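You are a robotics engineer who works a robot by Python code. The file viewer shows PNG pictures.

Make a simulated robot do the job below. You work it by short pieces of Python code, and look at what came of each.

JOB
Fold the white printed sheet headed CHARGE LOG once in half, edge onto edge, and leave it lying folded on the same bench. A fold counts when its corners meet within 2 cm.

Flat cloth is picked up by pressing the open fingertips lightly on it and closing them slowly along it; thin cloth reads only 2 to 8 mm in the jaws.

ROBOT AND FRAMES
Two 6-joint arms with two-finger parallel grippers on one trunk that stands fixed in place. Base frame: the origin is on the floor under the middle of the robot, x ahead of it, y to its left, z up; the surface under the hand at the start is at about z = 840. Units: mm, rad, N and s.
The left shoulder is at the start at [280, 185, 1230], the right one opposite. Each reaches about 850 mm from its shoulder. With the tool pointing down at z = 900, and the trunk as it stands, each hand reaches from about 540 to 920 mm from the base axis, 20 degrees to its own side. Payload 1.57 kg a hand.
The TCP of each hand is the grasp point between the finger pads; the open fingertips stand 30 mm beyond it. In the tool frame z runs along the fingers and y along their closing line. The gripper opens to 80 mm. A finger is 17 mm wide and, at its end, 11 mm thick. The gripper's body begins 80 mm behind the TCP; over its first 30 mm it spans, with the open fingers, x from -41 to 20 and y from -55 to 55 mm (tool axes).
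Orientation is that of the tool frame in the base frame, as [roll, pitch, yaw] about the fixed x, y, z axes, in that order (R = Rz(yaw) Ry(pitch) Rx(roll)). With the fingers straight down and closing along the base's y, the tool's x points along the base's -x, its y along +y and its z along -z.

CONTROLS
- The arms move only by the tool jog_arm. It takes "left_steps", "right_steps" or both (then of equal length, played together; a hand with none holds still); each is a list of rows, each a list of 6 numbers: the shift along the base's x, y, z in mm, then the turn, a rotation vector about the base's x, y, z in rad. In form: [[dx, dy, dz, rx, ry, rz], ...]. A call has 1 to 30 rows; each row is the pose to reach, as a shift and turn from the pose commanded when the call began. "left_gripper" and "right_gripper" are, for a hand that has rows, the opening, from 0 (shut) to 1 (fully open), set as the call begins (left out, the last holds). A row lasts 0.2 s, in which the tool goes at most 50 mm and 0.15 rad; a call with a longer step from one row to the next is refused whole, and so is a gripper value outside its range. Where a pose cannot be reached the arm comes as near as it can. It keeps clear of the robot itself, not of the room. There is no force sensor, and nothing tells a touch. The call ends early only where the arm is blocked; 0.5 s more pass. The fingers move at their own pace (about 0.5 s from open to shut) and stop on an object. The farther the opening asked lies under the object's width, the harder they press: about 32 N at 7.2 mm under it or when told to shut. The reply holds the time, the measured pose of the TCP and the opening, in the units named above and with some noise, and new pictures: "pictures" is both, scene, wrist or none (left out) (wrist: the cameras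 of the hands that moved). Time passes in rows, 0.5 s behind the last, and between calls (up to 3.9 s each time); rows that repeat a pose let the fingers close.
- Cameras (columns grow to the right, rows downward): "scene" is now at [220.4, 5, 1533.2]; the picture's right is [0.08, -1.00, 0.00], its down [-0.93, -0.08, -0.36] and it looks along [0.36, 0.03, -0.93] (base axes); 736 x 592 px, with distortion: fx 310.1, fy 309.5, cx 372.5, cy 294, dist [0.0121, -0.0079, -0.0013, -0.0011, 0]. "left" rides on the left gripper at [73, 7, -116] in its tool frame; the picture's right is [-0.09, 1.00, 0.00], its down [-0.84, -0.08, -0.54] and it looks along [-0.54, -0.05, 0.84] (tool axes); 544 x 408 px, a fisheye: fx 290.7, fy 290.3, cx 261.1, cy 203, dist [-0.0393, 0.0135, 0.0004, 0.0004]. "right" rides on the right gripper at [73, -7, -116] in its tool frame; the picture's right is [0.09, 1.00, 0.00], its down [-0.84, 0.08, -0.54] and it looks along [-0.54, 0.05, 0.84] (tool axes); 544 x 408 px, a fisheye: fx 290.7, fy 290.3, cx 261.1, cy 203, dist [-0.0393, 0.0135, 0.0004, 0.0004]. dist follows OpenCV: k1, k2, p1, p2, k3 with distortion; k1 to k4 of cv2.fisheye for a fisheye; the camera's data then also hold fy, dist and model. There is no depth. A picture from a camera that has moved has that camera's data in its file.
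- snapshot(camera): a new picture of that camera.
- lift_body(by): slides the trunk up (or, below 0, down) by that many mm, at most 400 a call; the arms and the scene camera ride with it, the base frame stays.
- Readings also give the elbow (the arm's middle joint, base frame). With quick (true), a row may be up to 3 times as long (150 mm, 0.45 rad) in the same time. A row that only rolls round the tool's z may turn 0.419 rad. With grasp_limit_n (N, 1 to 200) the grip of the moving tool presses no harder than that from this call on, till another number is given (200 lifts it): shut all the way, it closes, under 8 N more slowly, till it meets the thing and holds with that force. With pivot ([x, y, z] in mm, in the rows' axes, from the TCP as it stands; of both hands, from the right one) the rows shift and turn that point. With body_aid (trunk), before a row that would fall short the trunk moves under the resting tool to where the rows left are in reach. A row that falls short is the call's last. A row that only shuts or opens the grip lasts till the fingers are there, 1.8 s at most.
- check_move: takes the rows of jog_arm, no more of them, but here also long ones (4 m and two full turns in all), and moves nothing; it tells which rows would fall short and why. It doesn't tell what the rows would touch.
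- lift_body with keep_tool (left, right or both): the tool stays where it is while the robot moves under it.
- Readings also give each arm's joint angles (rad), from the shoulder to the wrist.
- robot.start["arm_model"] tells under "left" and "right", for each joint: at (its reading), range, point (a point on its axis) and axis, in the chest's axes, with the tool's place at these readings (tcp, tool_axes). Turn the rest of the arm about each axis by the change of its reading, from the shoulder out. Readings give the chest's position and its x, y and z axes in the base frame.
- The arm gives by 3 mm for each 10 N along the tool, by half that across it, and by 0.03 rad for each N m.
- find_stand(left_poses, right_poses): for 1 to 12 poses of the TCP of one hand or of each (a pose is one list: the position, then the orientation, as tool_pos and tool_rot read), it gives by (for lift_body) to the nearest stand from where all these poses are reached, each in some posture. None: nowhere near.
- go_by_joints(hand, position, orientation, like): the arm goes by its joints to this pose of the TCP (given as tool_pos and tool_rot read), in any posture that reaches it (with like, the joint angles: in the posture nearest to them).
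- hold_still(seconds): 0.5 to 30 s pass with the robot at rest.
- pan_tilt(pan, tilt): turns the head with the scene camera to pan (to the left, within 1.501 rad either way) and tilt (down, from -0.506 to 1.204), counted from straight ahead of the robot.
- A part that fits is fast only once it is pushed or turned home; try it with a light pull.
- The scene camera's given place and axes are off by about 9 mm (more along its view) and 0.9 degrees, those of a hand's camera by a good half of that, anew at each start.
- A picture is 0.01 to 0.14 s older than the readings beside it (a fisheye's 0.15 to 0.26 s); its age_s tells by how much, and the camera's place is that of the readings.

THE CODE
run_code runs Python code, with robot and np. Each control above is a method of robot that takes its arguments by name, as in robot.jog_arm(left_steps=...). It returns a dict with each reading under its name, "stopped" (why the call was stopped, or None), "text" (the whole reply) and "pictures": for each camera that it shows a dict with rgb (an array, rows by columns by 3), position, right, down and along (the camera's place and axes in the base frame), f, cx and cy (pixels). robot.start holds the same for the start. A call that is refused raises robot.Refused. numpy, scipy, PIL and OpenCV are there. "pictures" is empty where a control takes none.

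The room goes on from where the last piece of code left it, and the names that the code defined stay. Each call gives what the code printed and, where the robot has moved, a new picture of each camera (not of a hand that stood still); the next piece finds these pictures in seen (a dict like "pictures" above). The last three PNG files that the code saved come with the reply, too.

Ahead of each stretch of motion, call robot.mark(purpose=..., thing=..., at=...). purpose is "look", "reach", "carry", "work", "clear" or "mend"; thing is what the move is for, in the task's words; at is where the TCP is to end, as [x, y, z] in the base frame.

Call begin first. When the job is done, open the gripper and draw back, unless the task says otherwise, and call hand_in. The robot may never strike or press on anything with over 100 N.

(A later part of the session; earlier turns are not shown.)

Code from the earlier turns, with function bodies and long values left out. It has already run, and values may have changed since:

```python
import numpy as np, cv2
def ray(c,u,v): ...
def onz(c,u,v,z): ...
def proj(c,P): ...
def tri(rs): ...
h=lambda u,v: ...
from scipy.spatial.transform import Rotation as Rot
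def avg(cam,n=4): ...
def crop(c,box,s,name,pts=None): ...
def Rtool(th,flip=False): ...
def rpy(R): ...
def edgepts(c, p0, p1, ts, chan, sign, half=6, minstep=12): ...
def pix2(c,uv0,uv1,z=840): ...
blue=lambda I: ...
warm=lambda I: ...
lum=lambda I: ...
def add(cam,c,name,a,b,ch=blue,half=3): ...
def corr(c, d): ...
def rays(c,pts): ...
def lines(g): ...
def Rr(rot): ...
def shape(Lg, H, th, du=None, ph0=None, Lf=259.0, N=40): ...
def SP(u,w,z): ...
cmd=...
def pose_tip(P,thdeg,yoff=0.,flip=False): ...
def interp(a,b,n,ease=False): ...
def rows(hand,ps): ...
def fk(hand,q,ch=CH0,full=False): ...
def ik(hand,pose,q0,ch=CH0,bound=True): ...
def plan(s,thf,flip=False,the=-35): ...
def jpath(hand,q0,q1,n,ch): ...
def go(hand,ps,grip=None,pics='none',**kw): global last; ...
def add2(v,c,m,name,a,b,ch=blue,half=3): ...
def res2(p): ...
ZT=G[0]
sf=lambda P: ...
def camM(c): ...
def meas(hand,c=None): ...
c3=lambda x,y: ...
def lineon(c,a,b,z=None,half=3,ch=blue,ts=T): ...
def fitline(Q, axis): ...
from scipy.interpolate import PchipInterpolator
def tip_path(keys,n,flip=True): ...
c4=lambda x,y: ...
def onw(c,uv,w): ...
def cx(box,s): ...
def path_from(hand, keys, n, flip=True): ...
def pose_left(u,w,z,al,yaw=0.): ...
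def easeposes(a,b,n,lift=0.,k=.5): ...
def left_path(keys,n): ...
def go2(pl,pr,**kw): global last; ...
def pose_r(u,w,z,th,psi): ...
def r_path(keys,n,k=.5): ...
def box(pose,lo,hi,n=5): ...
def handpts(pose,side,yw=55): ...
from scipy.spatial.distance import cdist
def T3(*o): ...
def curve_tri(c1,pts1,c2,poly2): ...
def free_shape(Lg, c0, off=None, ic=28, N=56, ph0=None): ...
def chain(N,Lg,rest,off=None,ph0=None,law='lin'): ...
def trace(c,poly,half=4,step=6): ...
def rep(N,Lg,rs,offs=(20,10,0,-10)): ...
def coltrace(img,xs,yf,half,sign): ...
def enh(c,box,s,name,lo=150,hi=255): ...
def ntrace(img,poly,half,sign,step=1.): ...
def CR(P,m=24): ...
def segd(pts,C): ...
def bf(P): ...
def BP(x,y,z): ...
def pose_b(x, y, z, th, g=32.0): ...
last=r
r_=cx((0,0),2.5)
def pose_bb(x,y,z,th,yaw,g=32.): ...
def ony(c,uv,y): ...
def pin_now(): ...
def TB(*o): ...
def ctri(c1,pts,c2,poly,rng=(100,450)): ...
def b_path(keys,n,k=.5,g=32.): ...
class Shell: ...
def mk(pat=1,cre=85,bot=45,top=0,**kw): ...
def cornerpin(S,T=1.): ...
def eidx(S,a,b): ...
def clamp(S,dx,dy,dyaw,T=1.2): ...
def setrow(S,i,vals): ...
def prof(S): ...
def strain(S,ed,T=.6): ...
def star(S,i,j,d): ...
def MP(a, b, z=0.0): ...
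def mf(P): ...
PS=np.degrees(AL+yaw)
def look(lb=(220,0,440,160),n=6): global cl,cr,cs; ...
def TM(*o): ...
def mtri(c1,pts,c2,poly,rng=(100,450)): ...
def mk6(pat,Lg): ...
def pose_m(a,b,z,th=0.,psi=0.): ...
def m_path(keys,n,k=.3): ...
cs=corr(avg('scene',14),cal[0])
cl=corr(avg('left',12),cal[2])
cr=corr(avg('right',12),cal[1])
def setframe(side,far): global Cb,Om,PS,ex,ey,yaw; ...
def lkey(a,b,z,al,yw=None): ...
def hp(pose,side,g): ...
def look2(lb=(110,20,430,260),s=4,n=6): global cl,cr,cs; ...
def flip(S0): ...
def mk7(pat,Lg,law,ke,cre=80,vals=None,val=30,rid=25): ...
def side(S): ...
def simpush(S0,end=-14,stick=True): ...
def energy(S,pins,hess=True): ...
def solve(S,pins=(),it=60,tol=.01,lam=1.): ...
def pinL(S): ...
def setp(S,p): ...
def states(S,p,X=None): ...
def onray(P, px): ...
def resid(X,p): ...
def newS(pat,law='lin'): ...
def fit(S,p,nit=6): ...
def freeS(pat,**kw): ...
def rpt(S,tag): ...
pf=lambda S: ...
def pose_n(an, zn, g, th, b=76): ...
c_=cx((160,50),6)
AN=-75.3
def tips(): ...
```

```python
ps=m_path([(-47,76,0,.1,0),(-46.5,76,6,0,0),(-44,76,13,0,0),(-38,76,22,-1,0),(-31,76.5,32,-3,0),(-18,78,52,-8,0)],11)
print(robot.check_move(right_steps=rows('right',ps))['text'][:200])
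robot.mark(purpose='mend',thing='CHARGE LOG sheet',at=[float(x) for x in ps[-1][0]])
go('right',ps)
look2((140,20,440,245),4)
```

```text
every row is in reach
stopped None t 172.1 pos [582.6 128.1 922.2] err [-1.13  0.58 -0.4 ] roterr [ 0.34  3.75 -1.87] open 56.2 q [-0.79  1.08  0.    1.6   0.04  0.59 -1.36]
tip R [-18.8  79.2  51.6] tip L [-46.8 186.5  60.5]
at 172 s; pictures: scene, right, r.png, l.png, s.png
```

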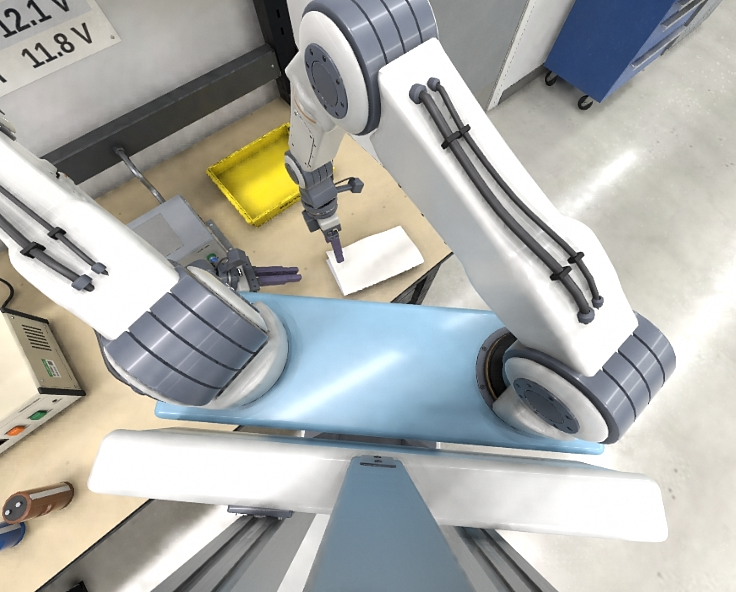

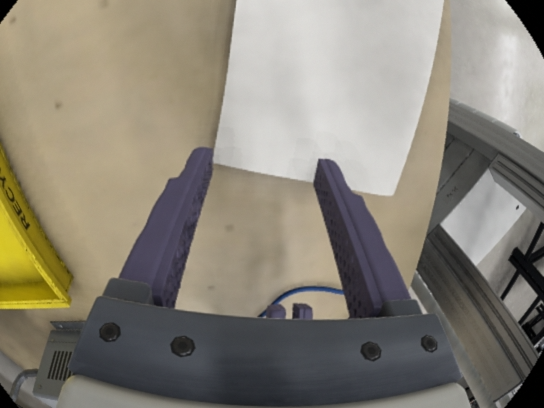

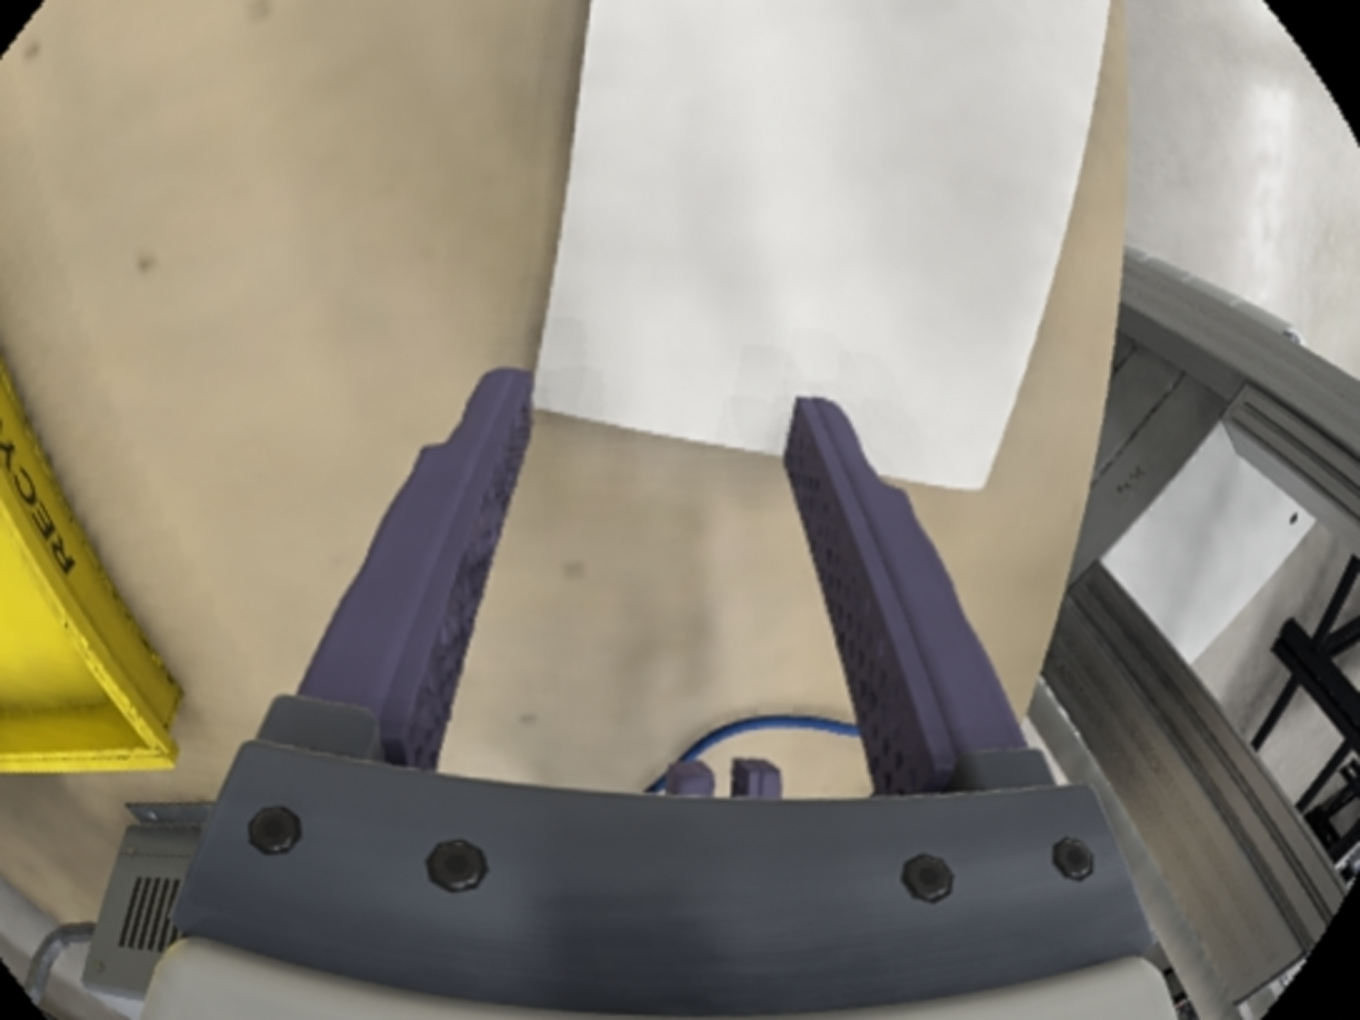

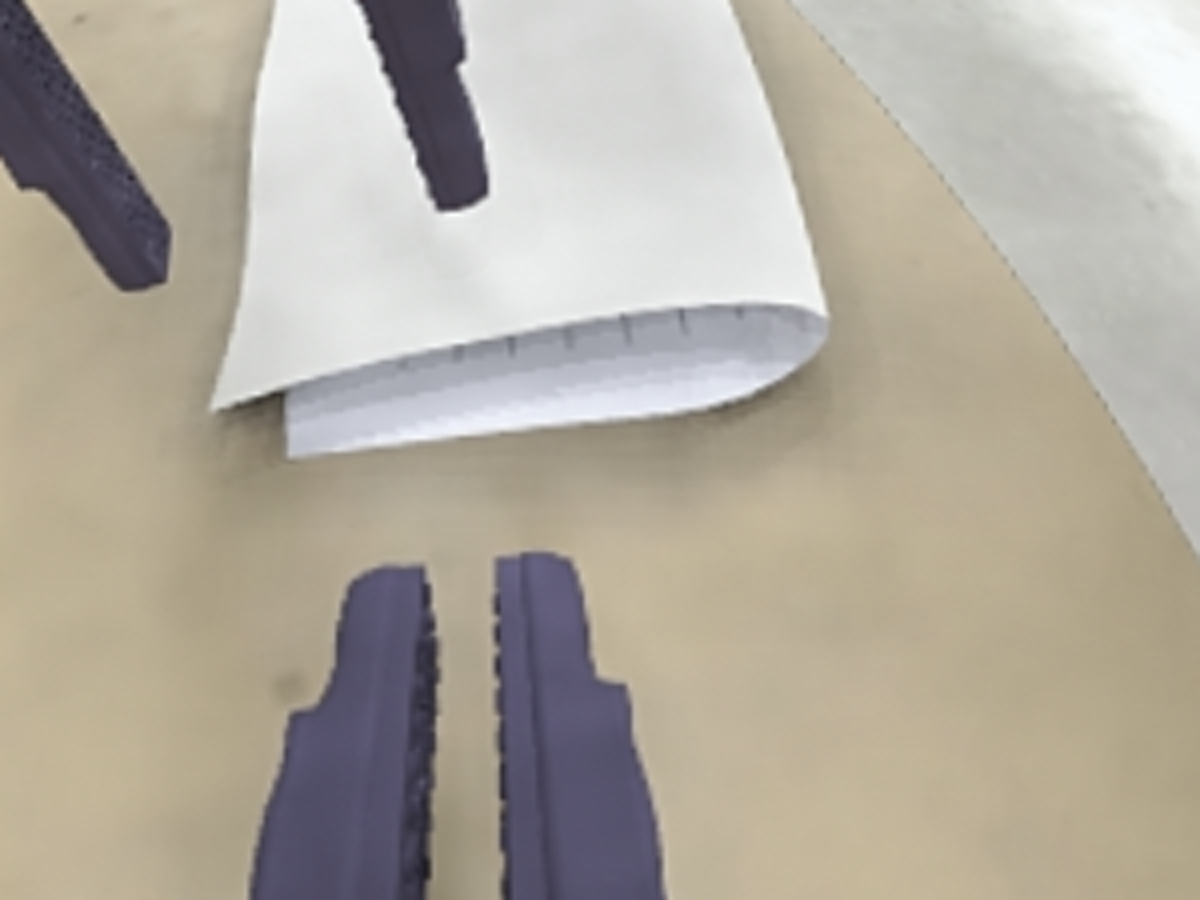

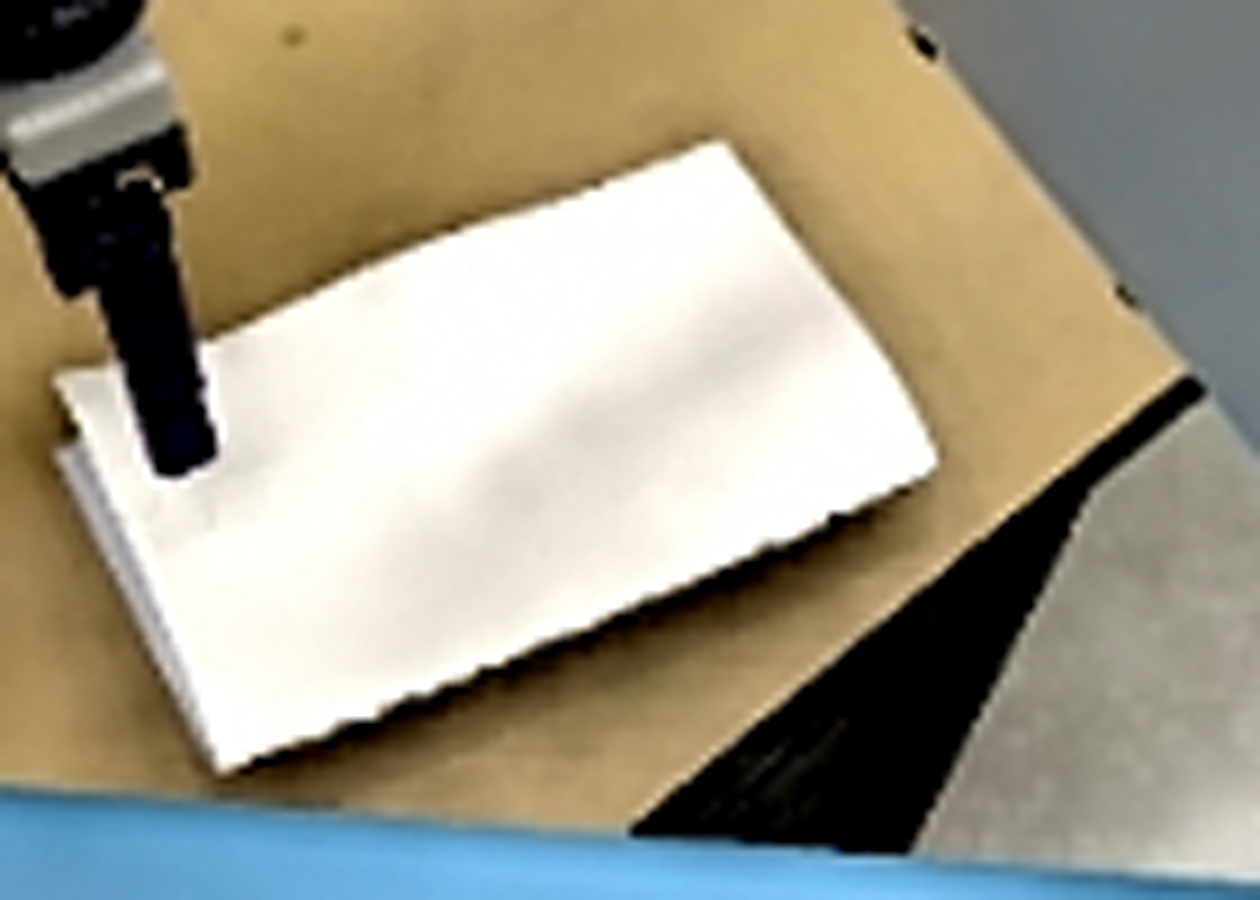

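```python
c_=cx((140,20),4)
print('old frame C',mf(onz(cl,*c_(287,459),ZT)).round(1))
setframe([c_(295,458),c_(420,443),c_(560,427)],[c_(286,398),c_(286,425),c_(287,455)])
B=TM((cl,c_(209,414)),(cr,r_(531,407))); C=mf(onz(cl,*c_(287,459),ZT)); print('B',B,'C',C.round(1),np.linalg.norm(B[0]-C))
print('crease',TM((cl,c_(829,318)),(cr,r_(982,489))))
print('side',mtri(cl,[c_(*p) for p in [(286,389),(360,368),(450,346),(550,326),(650,310),(730,303),(790,305)]],cr,[r_(531,407),r_(660,434),r_(785,458),r_(900,480),r_(982,489)]))
print('head',[mf(onz(cr,*r_(*p),ZT+z)).round(1) for p,z in (((541,350),5),((555,260),2),((572,150),5),((592,0),10))])
print('far tip',TM((cl,c_(166,279)),(cr,r_(529,432))),tips(),PS)
F9=dict(cl=cl,cr=cr,cs=cs)
```

```text
old frame C [ -5.3 107.    0. ]
yaw -0.24343516641261442 C [195.   314.95]
B (array([16.3, 97.7,  8. ]), [0.1, 0.1]) C [ -0.3 108.1   0. ] 21.13733031569324
crease (array([-119.8,  107. ,   31.7]), [1.0, 1.0])
side [[-3.2, 98.8, 14.1], [-20.6, 99.8, 19.1], [-40.4, 100.9, 24.0], [-61.3, 102.2, 28.7], [-81.7, 103.4, 32.5], [-98.0, 104.3, 34.1], [-110.6, 105.3, 33.7]]
head [array([14.3, 81.6,  5. ]), array([11.8, 56.3,  2. ]), array([ 9.7, 25.4,  5. ]), array([  8.8, -15. ,  10. ])]
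far tip (array([16.4, 87.4, 44.3]), [0.4, 0.4]) [[-41.4, 80.0, 55.6], [14.2, 80.2, 47.6]] -7.551527316761983
at 172 s; pictures: none, as the robot has not moved
```

```python
ah=MP(1,0,0)-MP(0,0,0); bh=MP(0,1,0)-MP(0,0,0)
def pose_f(af,b,zf,g,t):
    R=Rot.from_rotvec(bh*np.radians(t)).as_matrix()@pose_m(0,0,0)[1]; y=R[:,1]*np.sign(R[:,1]@ah)
    return (MP(af,b,zf)-y*g/2-R@np.array([0,0,30.]),R)
def f_path(keys,n,k=.4):
    K=np.array(keys,float); d=np.r_[0,np.cumsum(np.sqrt((np.diff(K[:,:3],axis=0)**2).sum(1)+(2*np.diff(K[:,4]))**2+(.5*np.diff(K[:,3]))**2))]; F=PchipInterpolator(d/d[-1],K)
    return [pose_f(*F((1-k)*t+k*t*t*(3-2*t))) for t in np.arange(1,n+1)/n]
y_=cmd['right'][1][:,1]; print(mf(cmd['right'][0]+cmd['right'][1]@[0,0,30.]+y_*np.sign(y_@ah)*40).round(1))
n=14
pr=f_path([(26,78,46,80,8),(29,80,30,80,18),(28,80,14,80,22),(24,80,6,80,22)],n)
pl=left_path([lkey(-42,186,62,52),lkey(-78,140,24,54),lkey(-85,120,11,55),lkey(-86,108,5,55)],n)
print(robot.check_move(left_steps=rows('left',pl),right_steps=rows('right',pr))['text'][:400])
print([round(cdist(hp(a,'left',9),hp(b,'right',80)).min()) for a,b in zip(pl,pr)])
pin=pose_left(*lkey(-86,103,-3,55))
for af,g in ((24,80),(-10,80),(-30,80),(-30,60),(-47,60),(-47,40),(-47,24),(-47,16)):
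    P=pose_f(af,80,5.5,g,22); y=P[1][:,1]*np.sign(P[1][:,1]@ah)
    print(af,g,'clear',round(cdist(hp(pin,'left',9),hp(P,'right',g)).min()),'near tip',mf(P[0]+P[1]@[0,0,30.]-y*g/2).round())
print(robot.check_move(right_steps=rows('right',[pr[-1],pose_f(-47,80,5.5,80,22),pose_f(-47,80,5.5,20,22)]))['text'][:300])
print(mf(cmd['left'][0]+cmd['left'][1]@[-8.5,0,30.]).round(1), [mf(pin[0]+pin[1]@[x,y,30.]).round(1) for x in (-8.5,8.5) for y in (-15,15)])
```

```text
[26.8 79.2 46.5]
every row is in reach
[85, 81, 77, 71, 65, 59, 53, 47, 42, 38, 34, 30, 26, 24]
24 80 clear 27 near tip [-50.  80.  35.]
-10 80 clear 17 near tip [-84.  80.  35.]
-30 80 clear 10 near tip [-104.   80.   35.]
-30 60 clear 12 near tip [-86.  80.  28.]
-47 60 clear 7 near tip [-103.   80.   28.]
-47 40 clear 5 near tip [-84.  80.  20.]
-47 24 clear 5 near tip [-69.  80.  14.]
-47 16 clear 4 near tip [-62.  80.  11.]
every row is in reach
[-40.6 185.8  62. ] [array([-71. , 102.6,  -3. ]), array([-101. ,  103.4,   -3. ]), array([-71.3,  92.8,  10.9]), array([-101.3,   93.7,   10.9])]
at 172 s; pictures: scene
```

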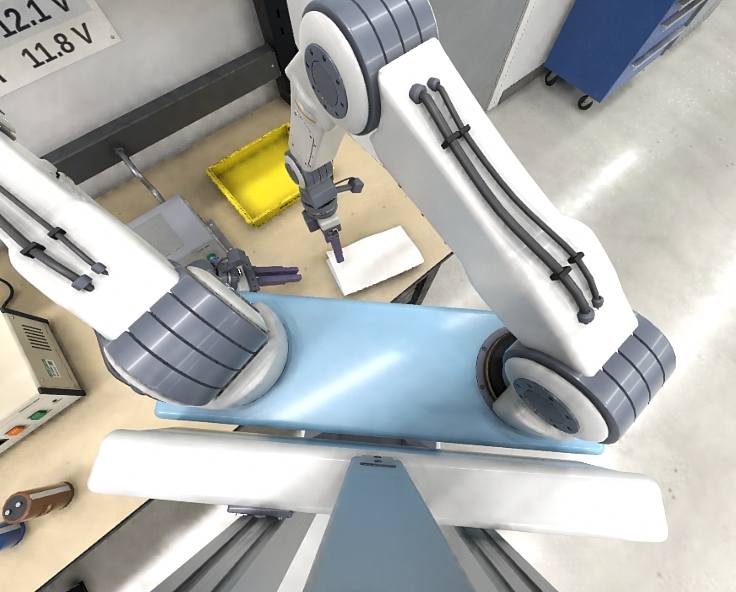

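```python
pr=f_path([(26,79,46,80,8),(29,80,30,80,19),(28,80,14,80,24),(24,80,6.5,80,24)],n)
pl=left_path([lkey(-41,186,62,52),lkey(-78,140,24,54),lkey(-85,120,11,55),lkey(-86,107,5,55)],n)
print(robot.check_move(left_steps=rows('left',pl),right_steps=rows('right',pr))['text'][:100])
robot.mark(purpose='reach',thing='CHARGE LOG sheet',at=[float(x) for x in pr[-1][0]])
go2(pl,pr,right_gripper=1.0); print(tips())
look2((90,20,410,260),4)
```

```text
every row is in reach
left None err [-3.06  0.75  0.34] open 8.5
right None err [-1.34 -0.62  0.14] open 79.9
[[-50.5, 80.2, 39.0], [22.6, 80.4, 6.7]]
tip R [-13.9  80.3  22.9] tip L [-88.2 109.2   5.3]
at 175 s; pictures: scene, right, left, r.png, l.png, s.png
```

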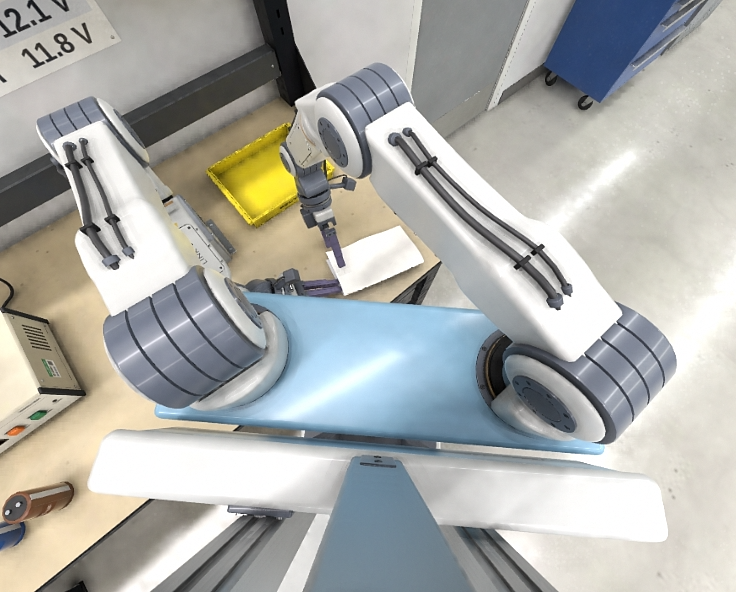

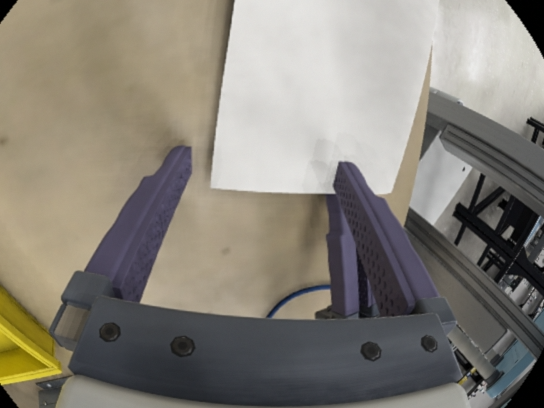

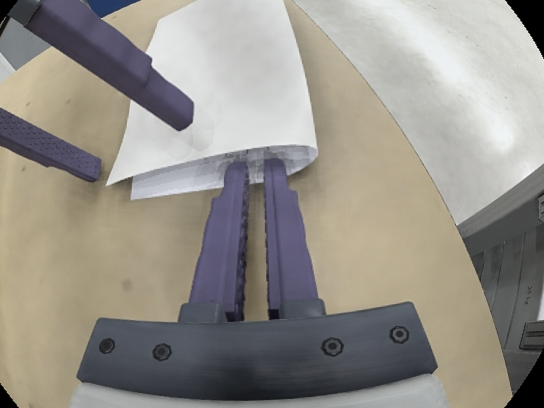

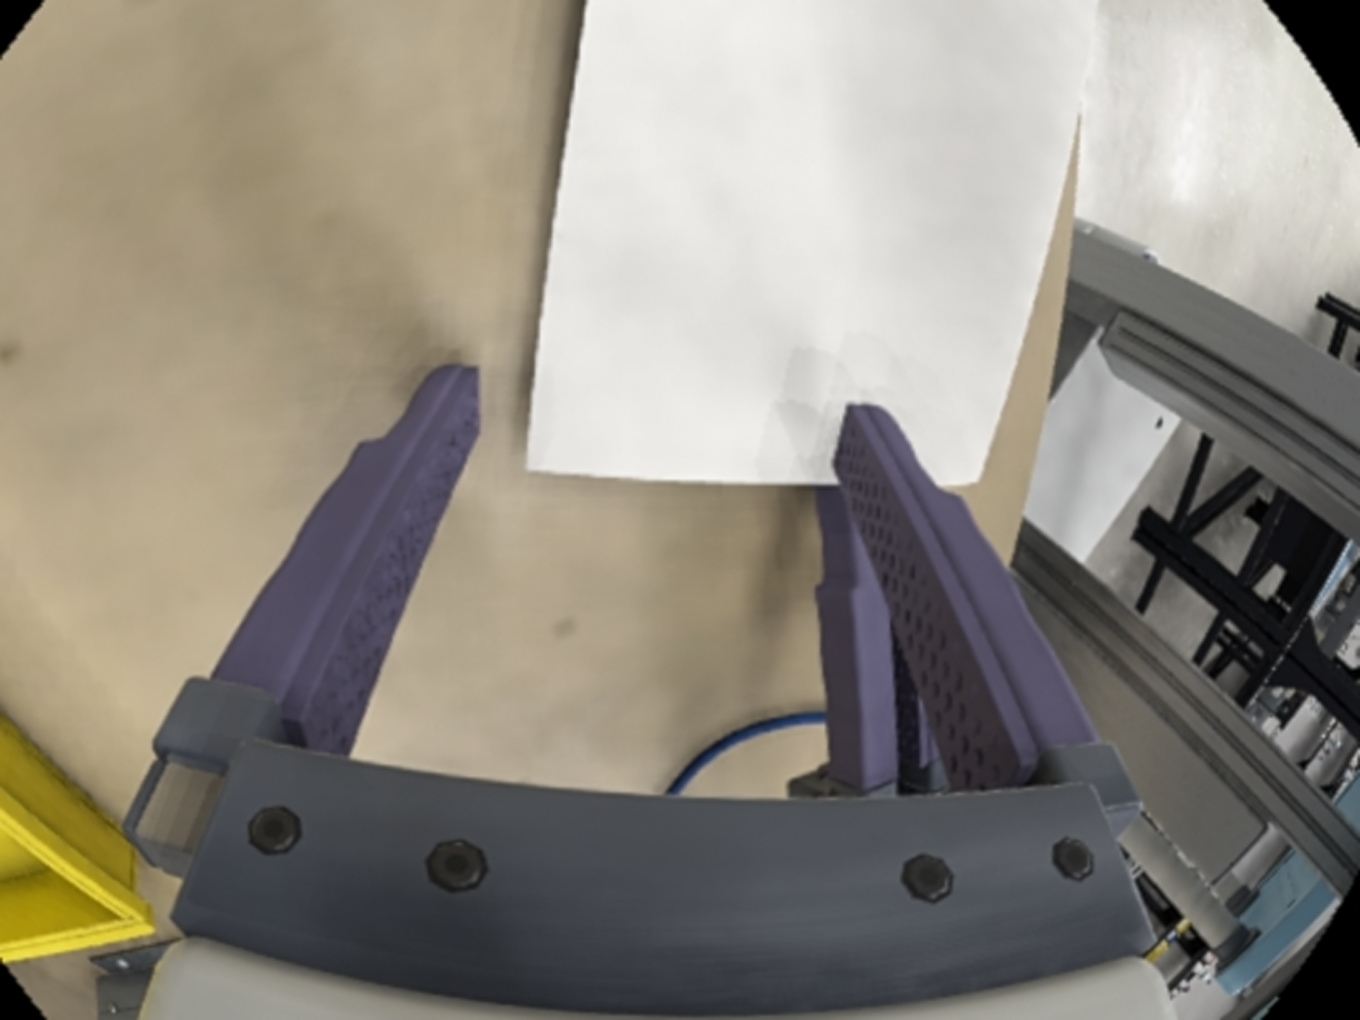

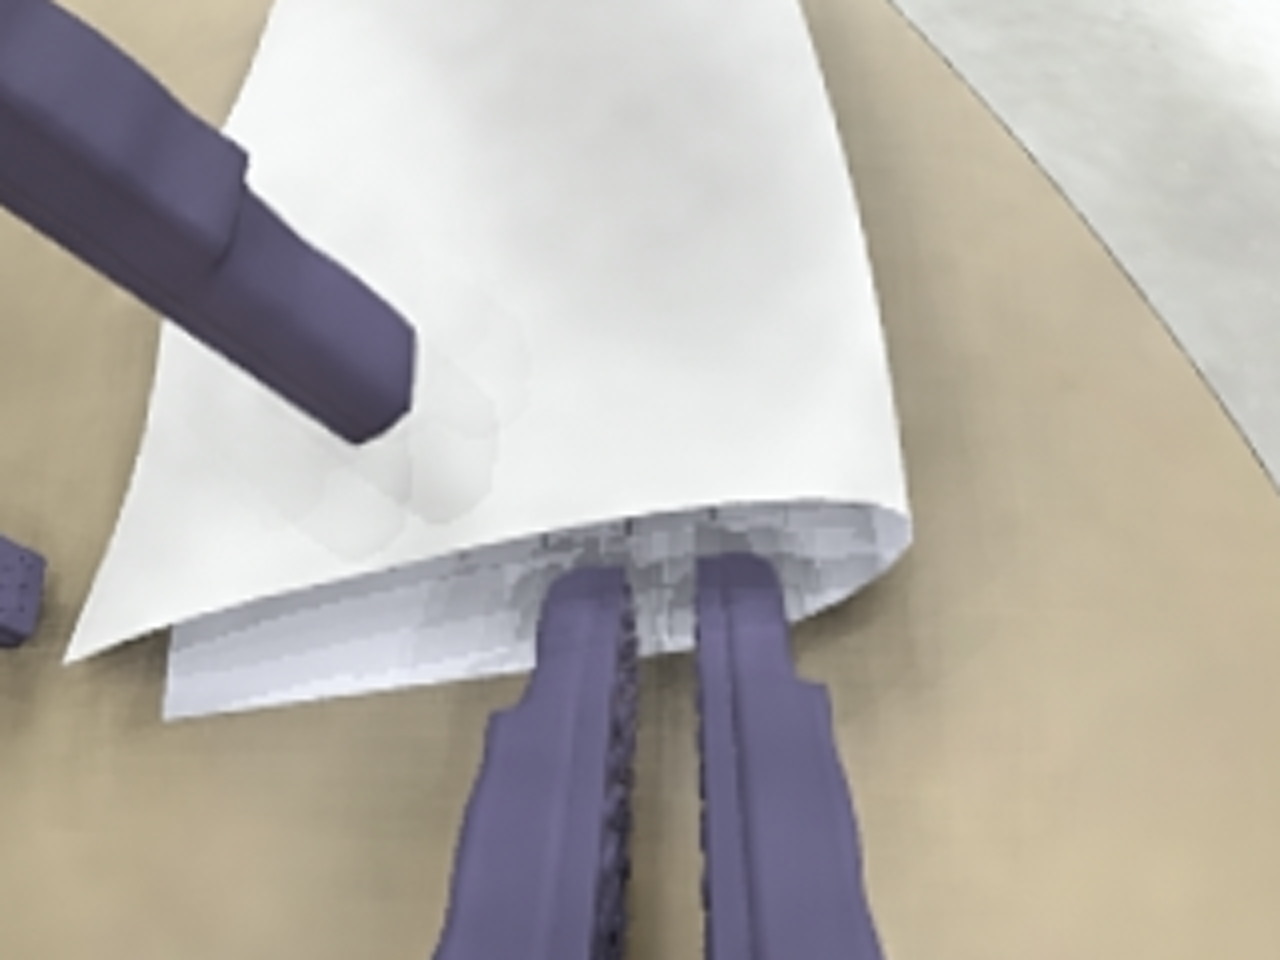

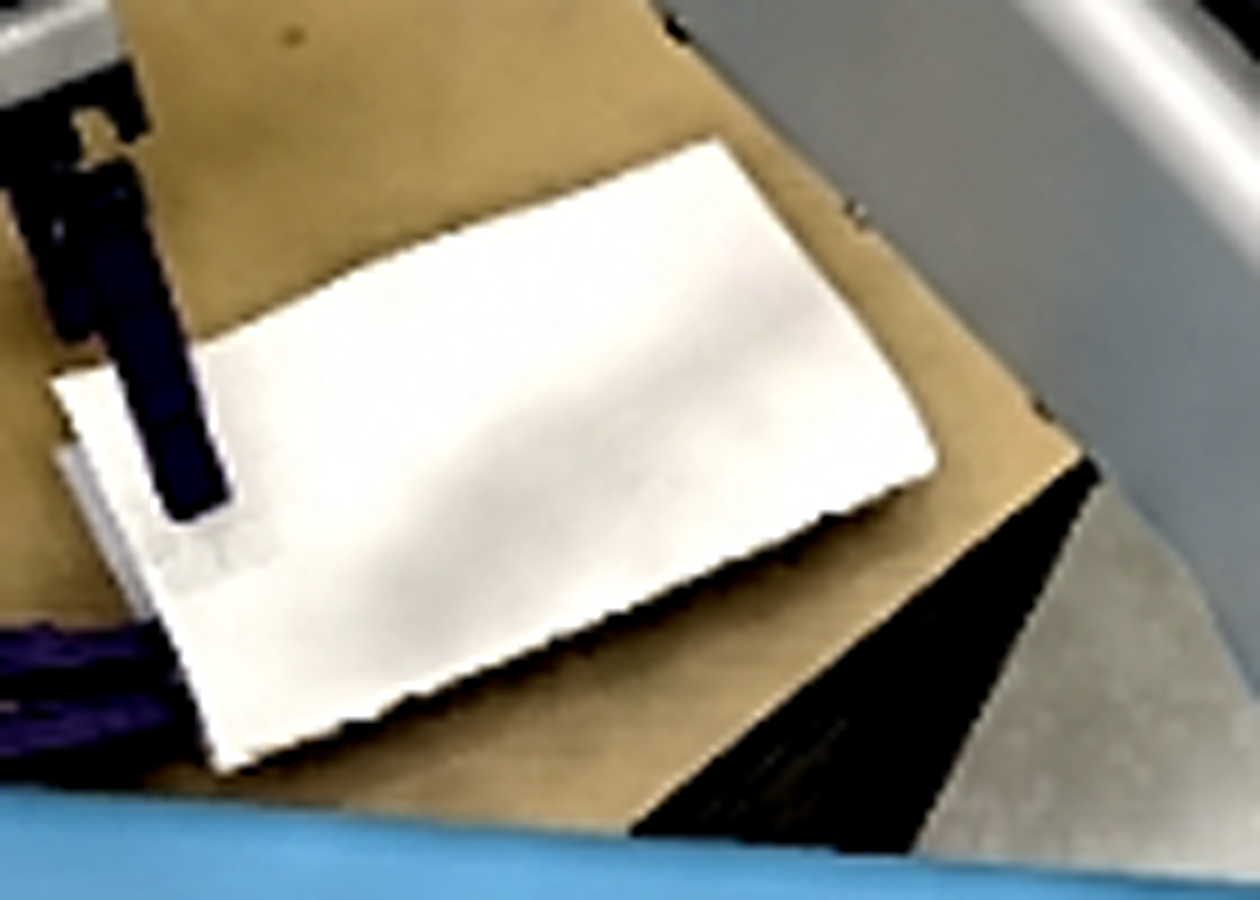

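```python
c_=cx((90,20),4)
B=TM((cl,c_(62,667)),(cr,r_(527,470))); C=mf(onz(cl,*c_(163,721),ZT)); print('B',B,'C',C.round(1),np.linalg.norm(B[0]-C),'edge',mf(onz(cl,*c_(530,667),ZT)).round(1),mf(onz(cl,*c_(665,652),ZT+1)).round(1))
eb=mf(onz(cl,*c_(530,667),ZT))[1]
pl=[pose_left(*lkey(-84.5,eb-3.5,4,55)),pose_left(*lkey(-84,eb-5.2,1,55)),pose_left(*lkey(-84,eb-5.2,-3,55))]
robot.mark(purpose='work',thing='CHARGE LOG sheet',at=[float(x) for x in pose_f(-22,80,5.8,80,24)[0]])
go('left',pl)
print(mf(np.array(last['left_tool_pos'])+Rr(last['left_tool_rot'])@[-8.5,0,30.]).round(1))
```

```text
B (array([14.7, 97.1,  9.8]), [0.5, 0.5]) C [ -1.6 104.7   0. ] 20.48873189285109 edge [-64.7 104.    0. ] [-85.4 104.8   1. ]
stopped None t 176.3 pos [497.8 122.7 864.9] err [-1.79  0.07  2.84] roterr [-2.56 -3.77 -1.03] open 8.5 q [ 0.66  1.57  0.    2.3   1.91  1.04 -0.87]
[-85.5  99.7  -0.1]
at 176 s; pictures: scene, left
```

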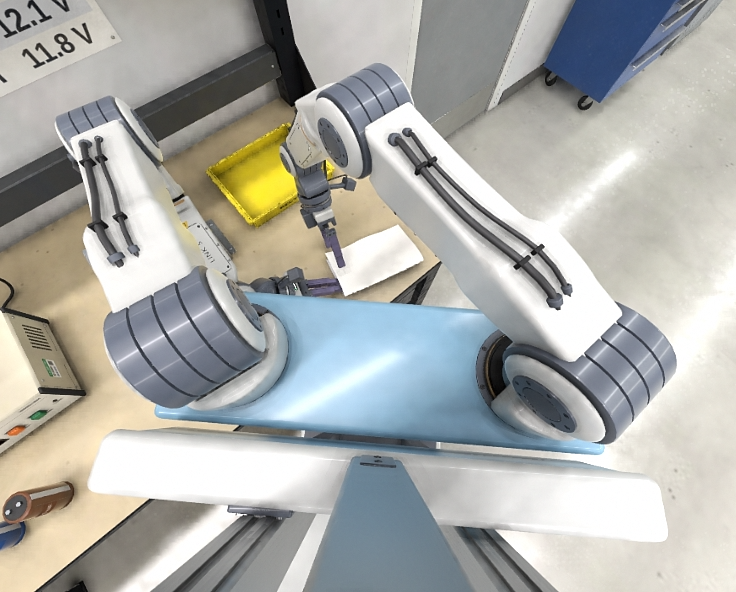

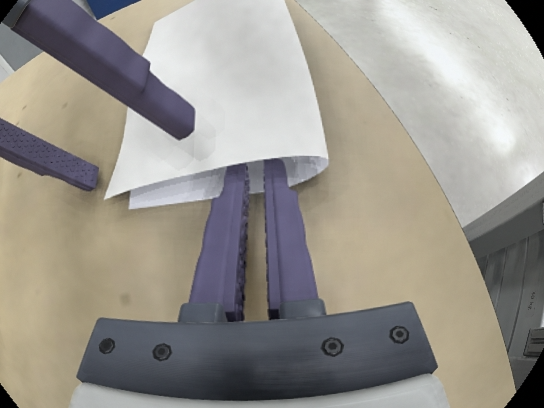

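```python
ps=f_path([(24,80,6.5,80,24),(14,80,5.6,80,24),(0,79,5.6,80,24),(-24,76.5,5.8,80,24)],12)
print(robot.check_move(right_steps=rows('right',ps))['text'][:100],min(cdist(hp(cmd['left'],'left',9),hp(p,'right',80)).min() for p in ps))
go('right',ps); print(tips())
look2((90,20,410,260),4)
```

```text
every row is in reach 12.72748436671916
stopped None t 179.2 pos [550.4 104.9 890.6] err [-0.83  0.31  0.24] roterr [ 6.49 -1.11  1.01] open 79.9 q [-0.76  1.24  0.    1.44  0.12  0.87 -1.45]
[[-97.5, 77.2, 38.3], [-24.4, 77.4, 6.2]]
tip R [-61.   77.3  22.3] tip L [-85.4  99.6  -0.1]
at 179 s; pictures: scene, right, r.png, l.png, s.png
```

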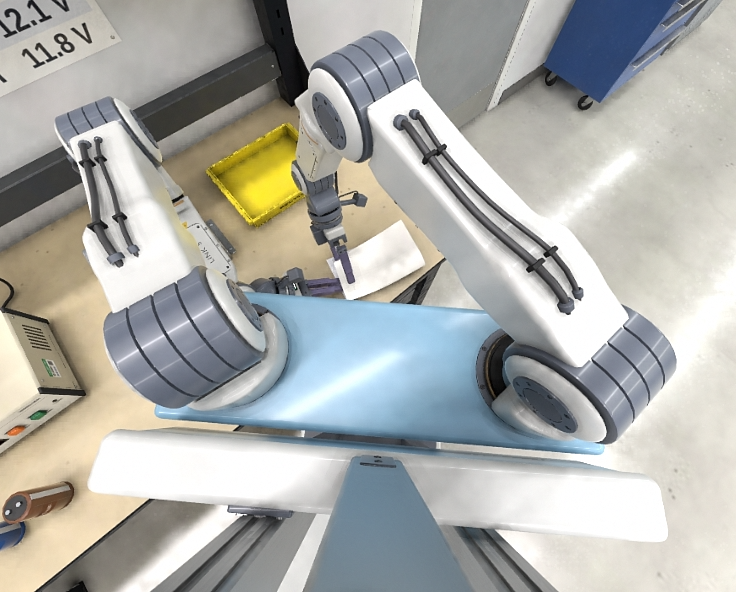

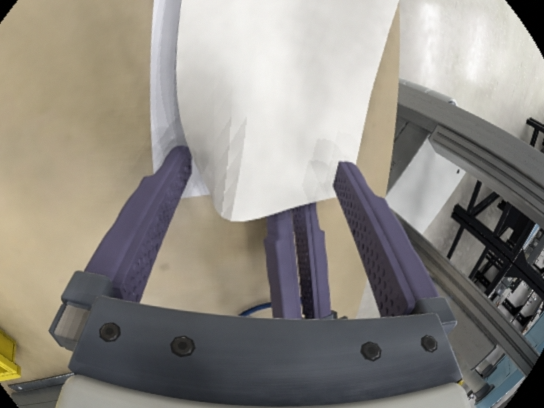

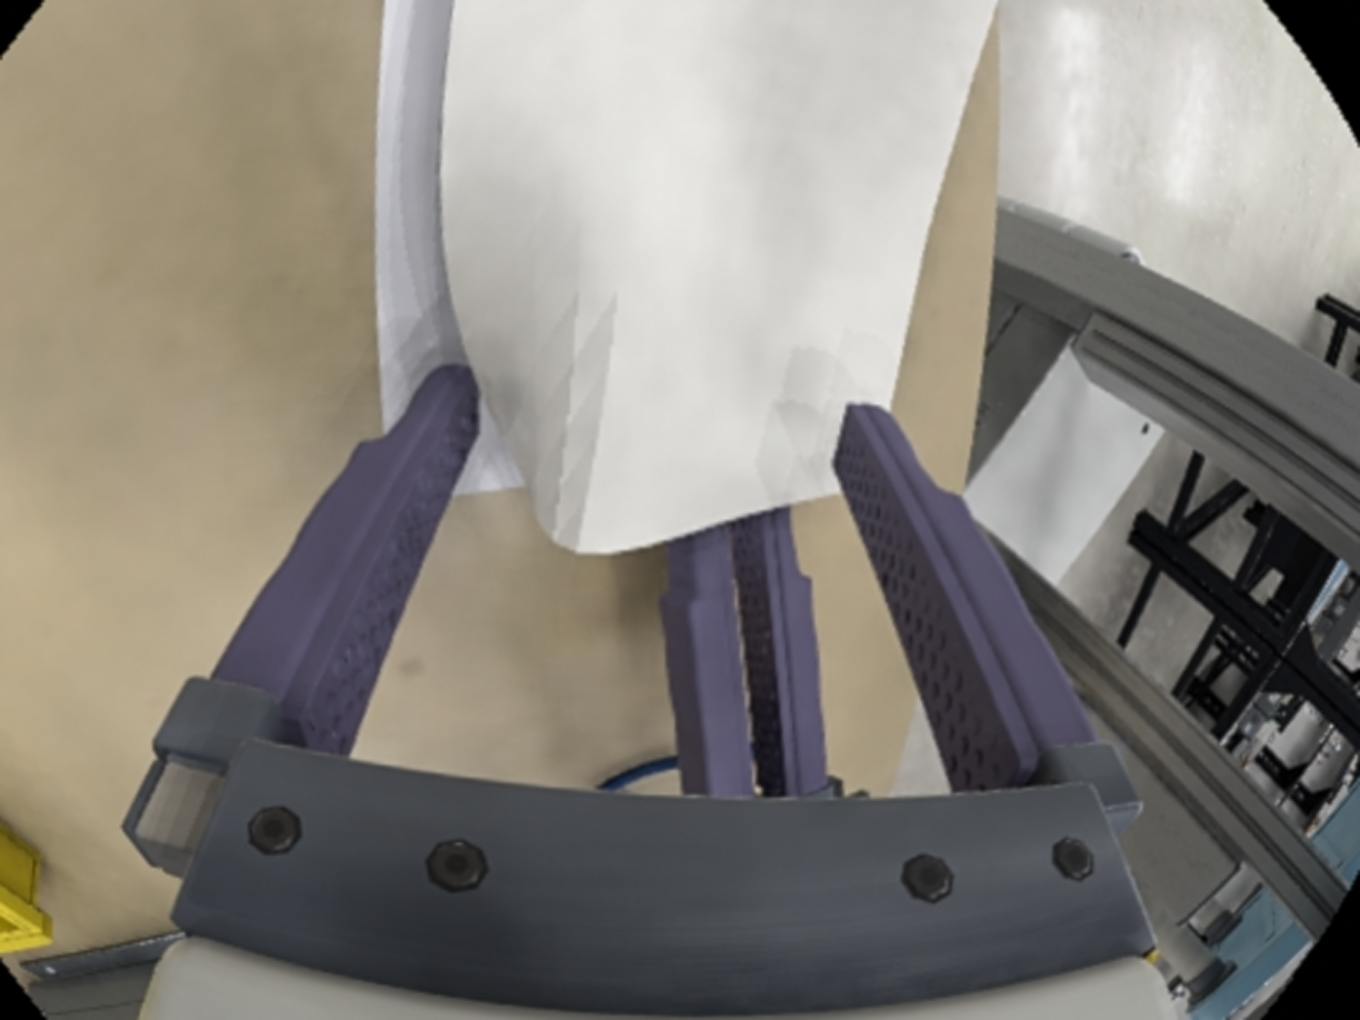

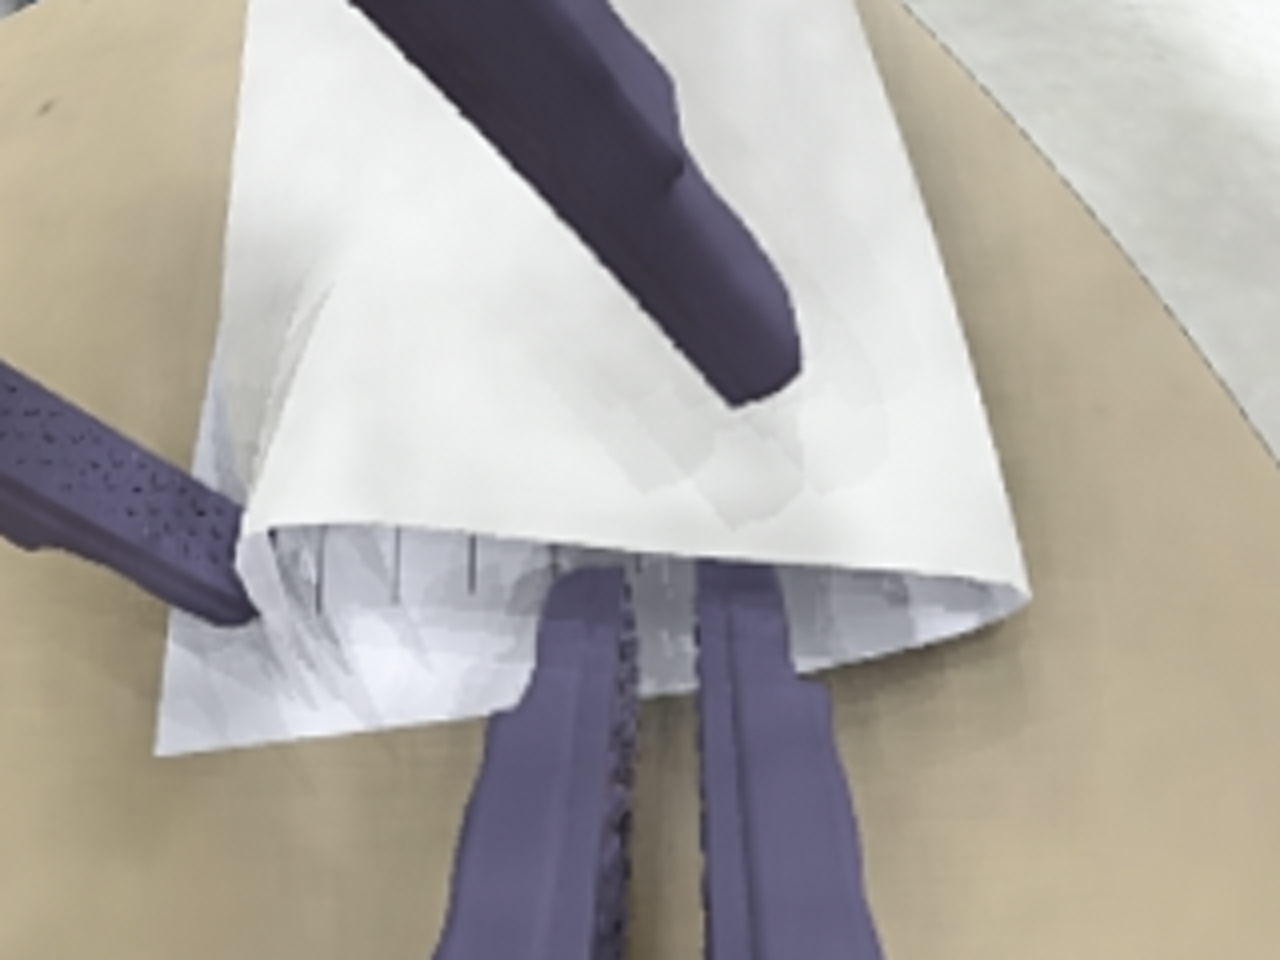

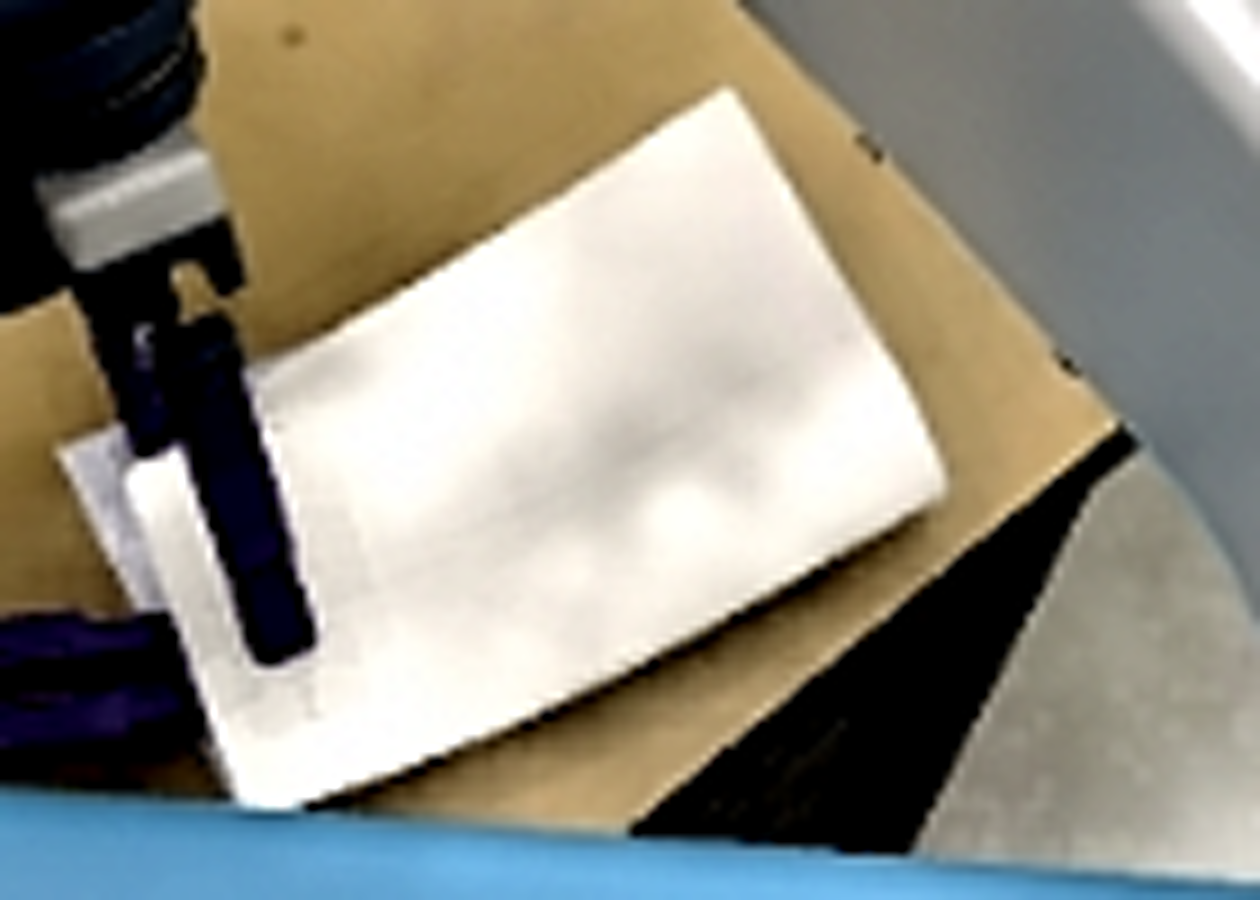

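```python
ps=[pose_f(-33,76,5.8,64,24),pose_f(-42,75,5.8,48,24)]
print([round(cdist(hp(cmd['left'],'left',9),hp(p,'right',g)).min(),1) for p,g in zip(ps+[pose_f(-48,74.5,5.8,36,24),pose_f(-50,74.5,5.8,25,24)],(64,48,36,25))])
robot.mark(purpose='work',thing='CHARGE LOG sheet',at=[float(x) for x in pose_f(-50,74.5,5.8,25,24)[0]])
go('right',[ps[0]],grip=64/80); print(tips())
go('right',[ps[1]],grip=48/80); print(tips())
look2((90,20,410,260),4); crop(cr,(150,50,400,260),5,'r.png')
```

```text
[np.float64(9.3), np.float64(6.6), np.float64(5.6), np.float64(6.1)]
stopped None t 180.3 pos [548.4 102.6 886.9] err [-1.64 -0.69 -0.21] roterr [ 6.49 -1.11  1.01] open 63.8 q [-0.77  1.25  0.    1.44  0.13  0.86 -1.45]
[[-93.1, 76.3, 31.4], [-34.7, 76.5, 5.7]]
stopped None t 181.4 pos [548.9 100.  883.8] err [-0.2  -1.56 -0.06] roterr [ 6.49 -1.11  1.01] open 46.9 q [-0.76  1.25  0.    1.45  0.13  0.85 -1.45]
[[-86.2, 73.8, 24.9], [-43.3, 74.0, 6.0]]
tip R [-64.8  73.9  15.5] tip L [-85.4  99.6  -0.1]
at 182 s; pictures: scene, right, l.png, s.png, r.png
```

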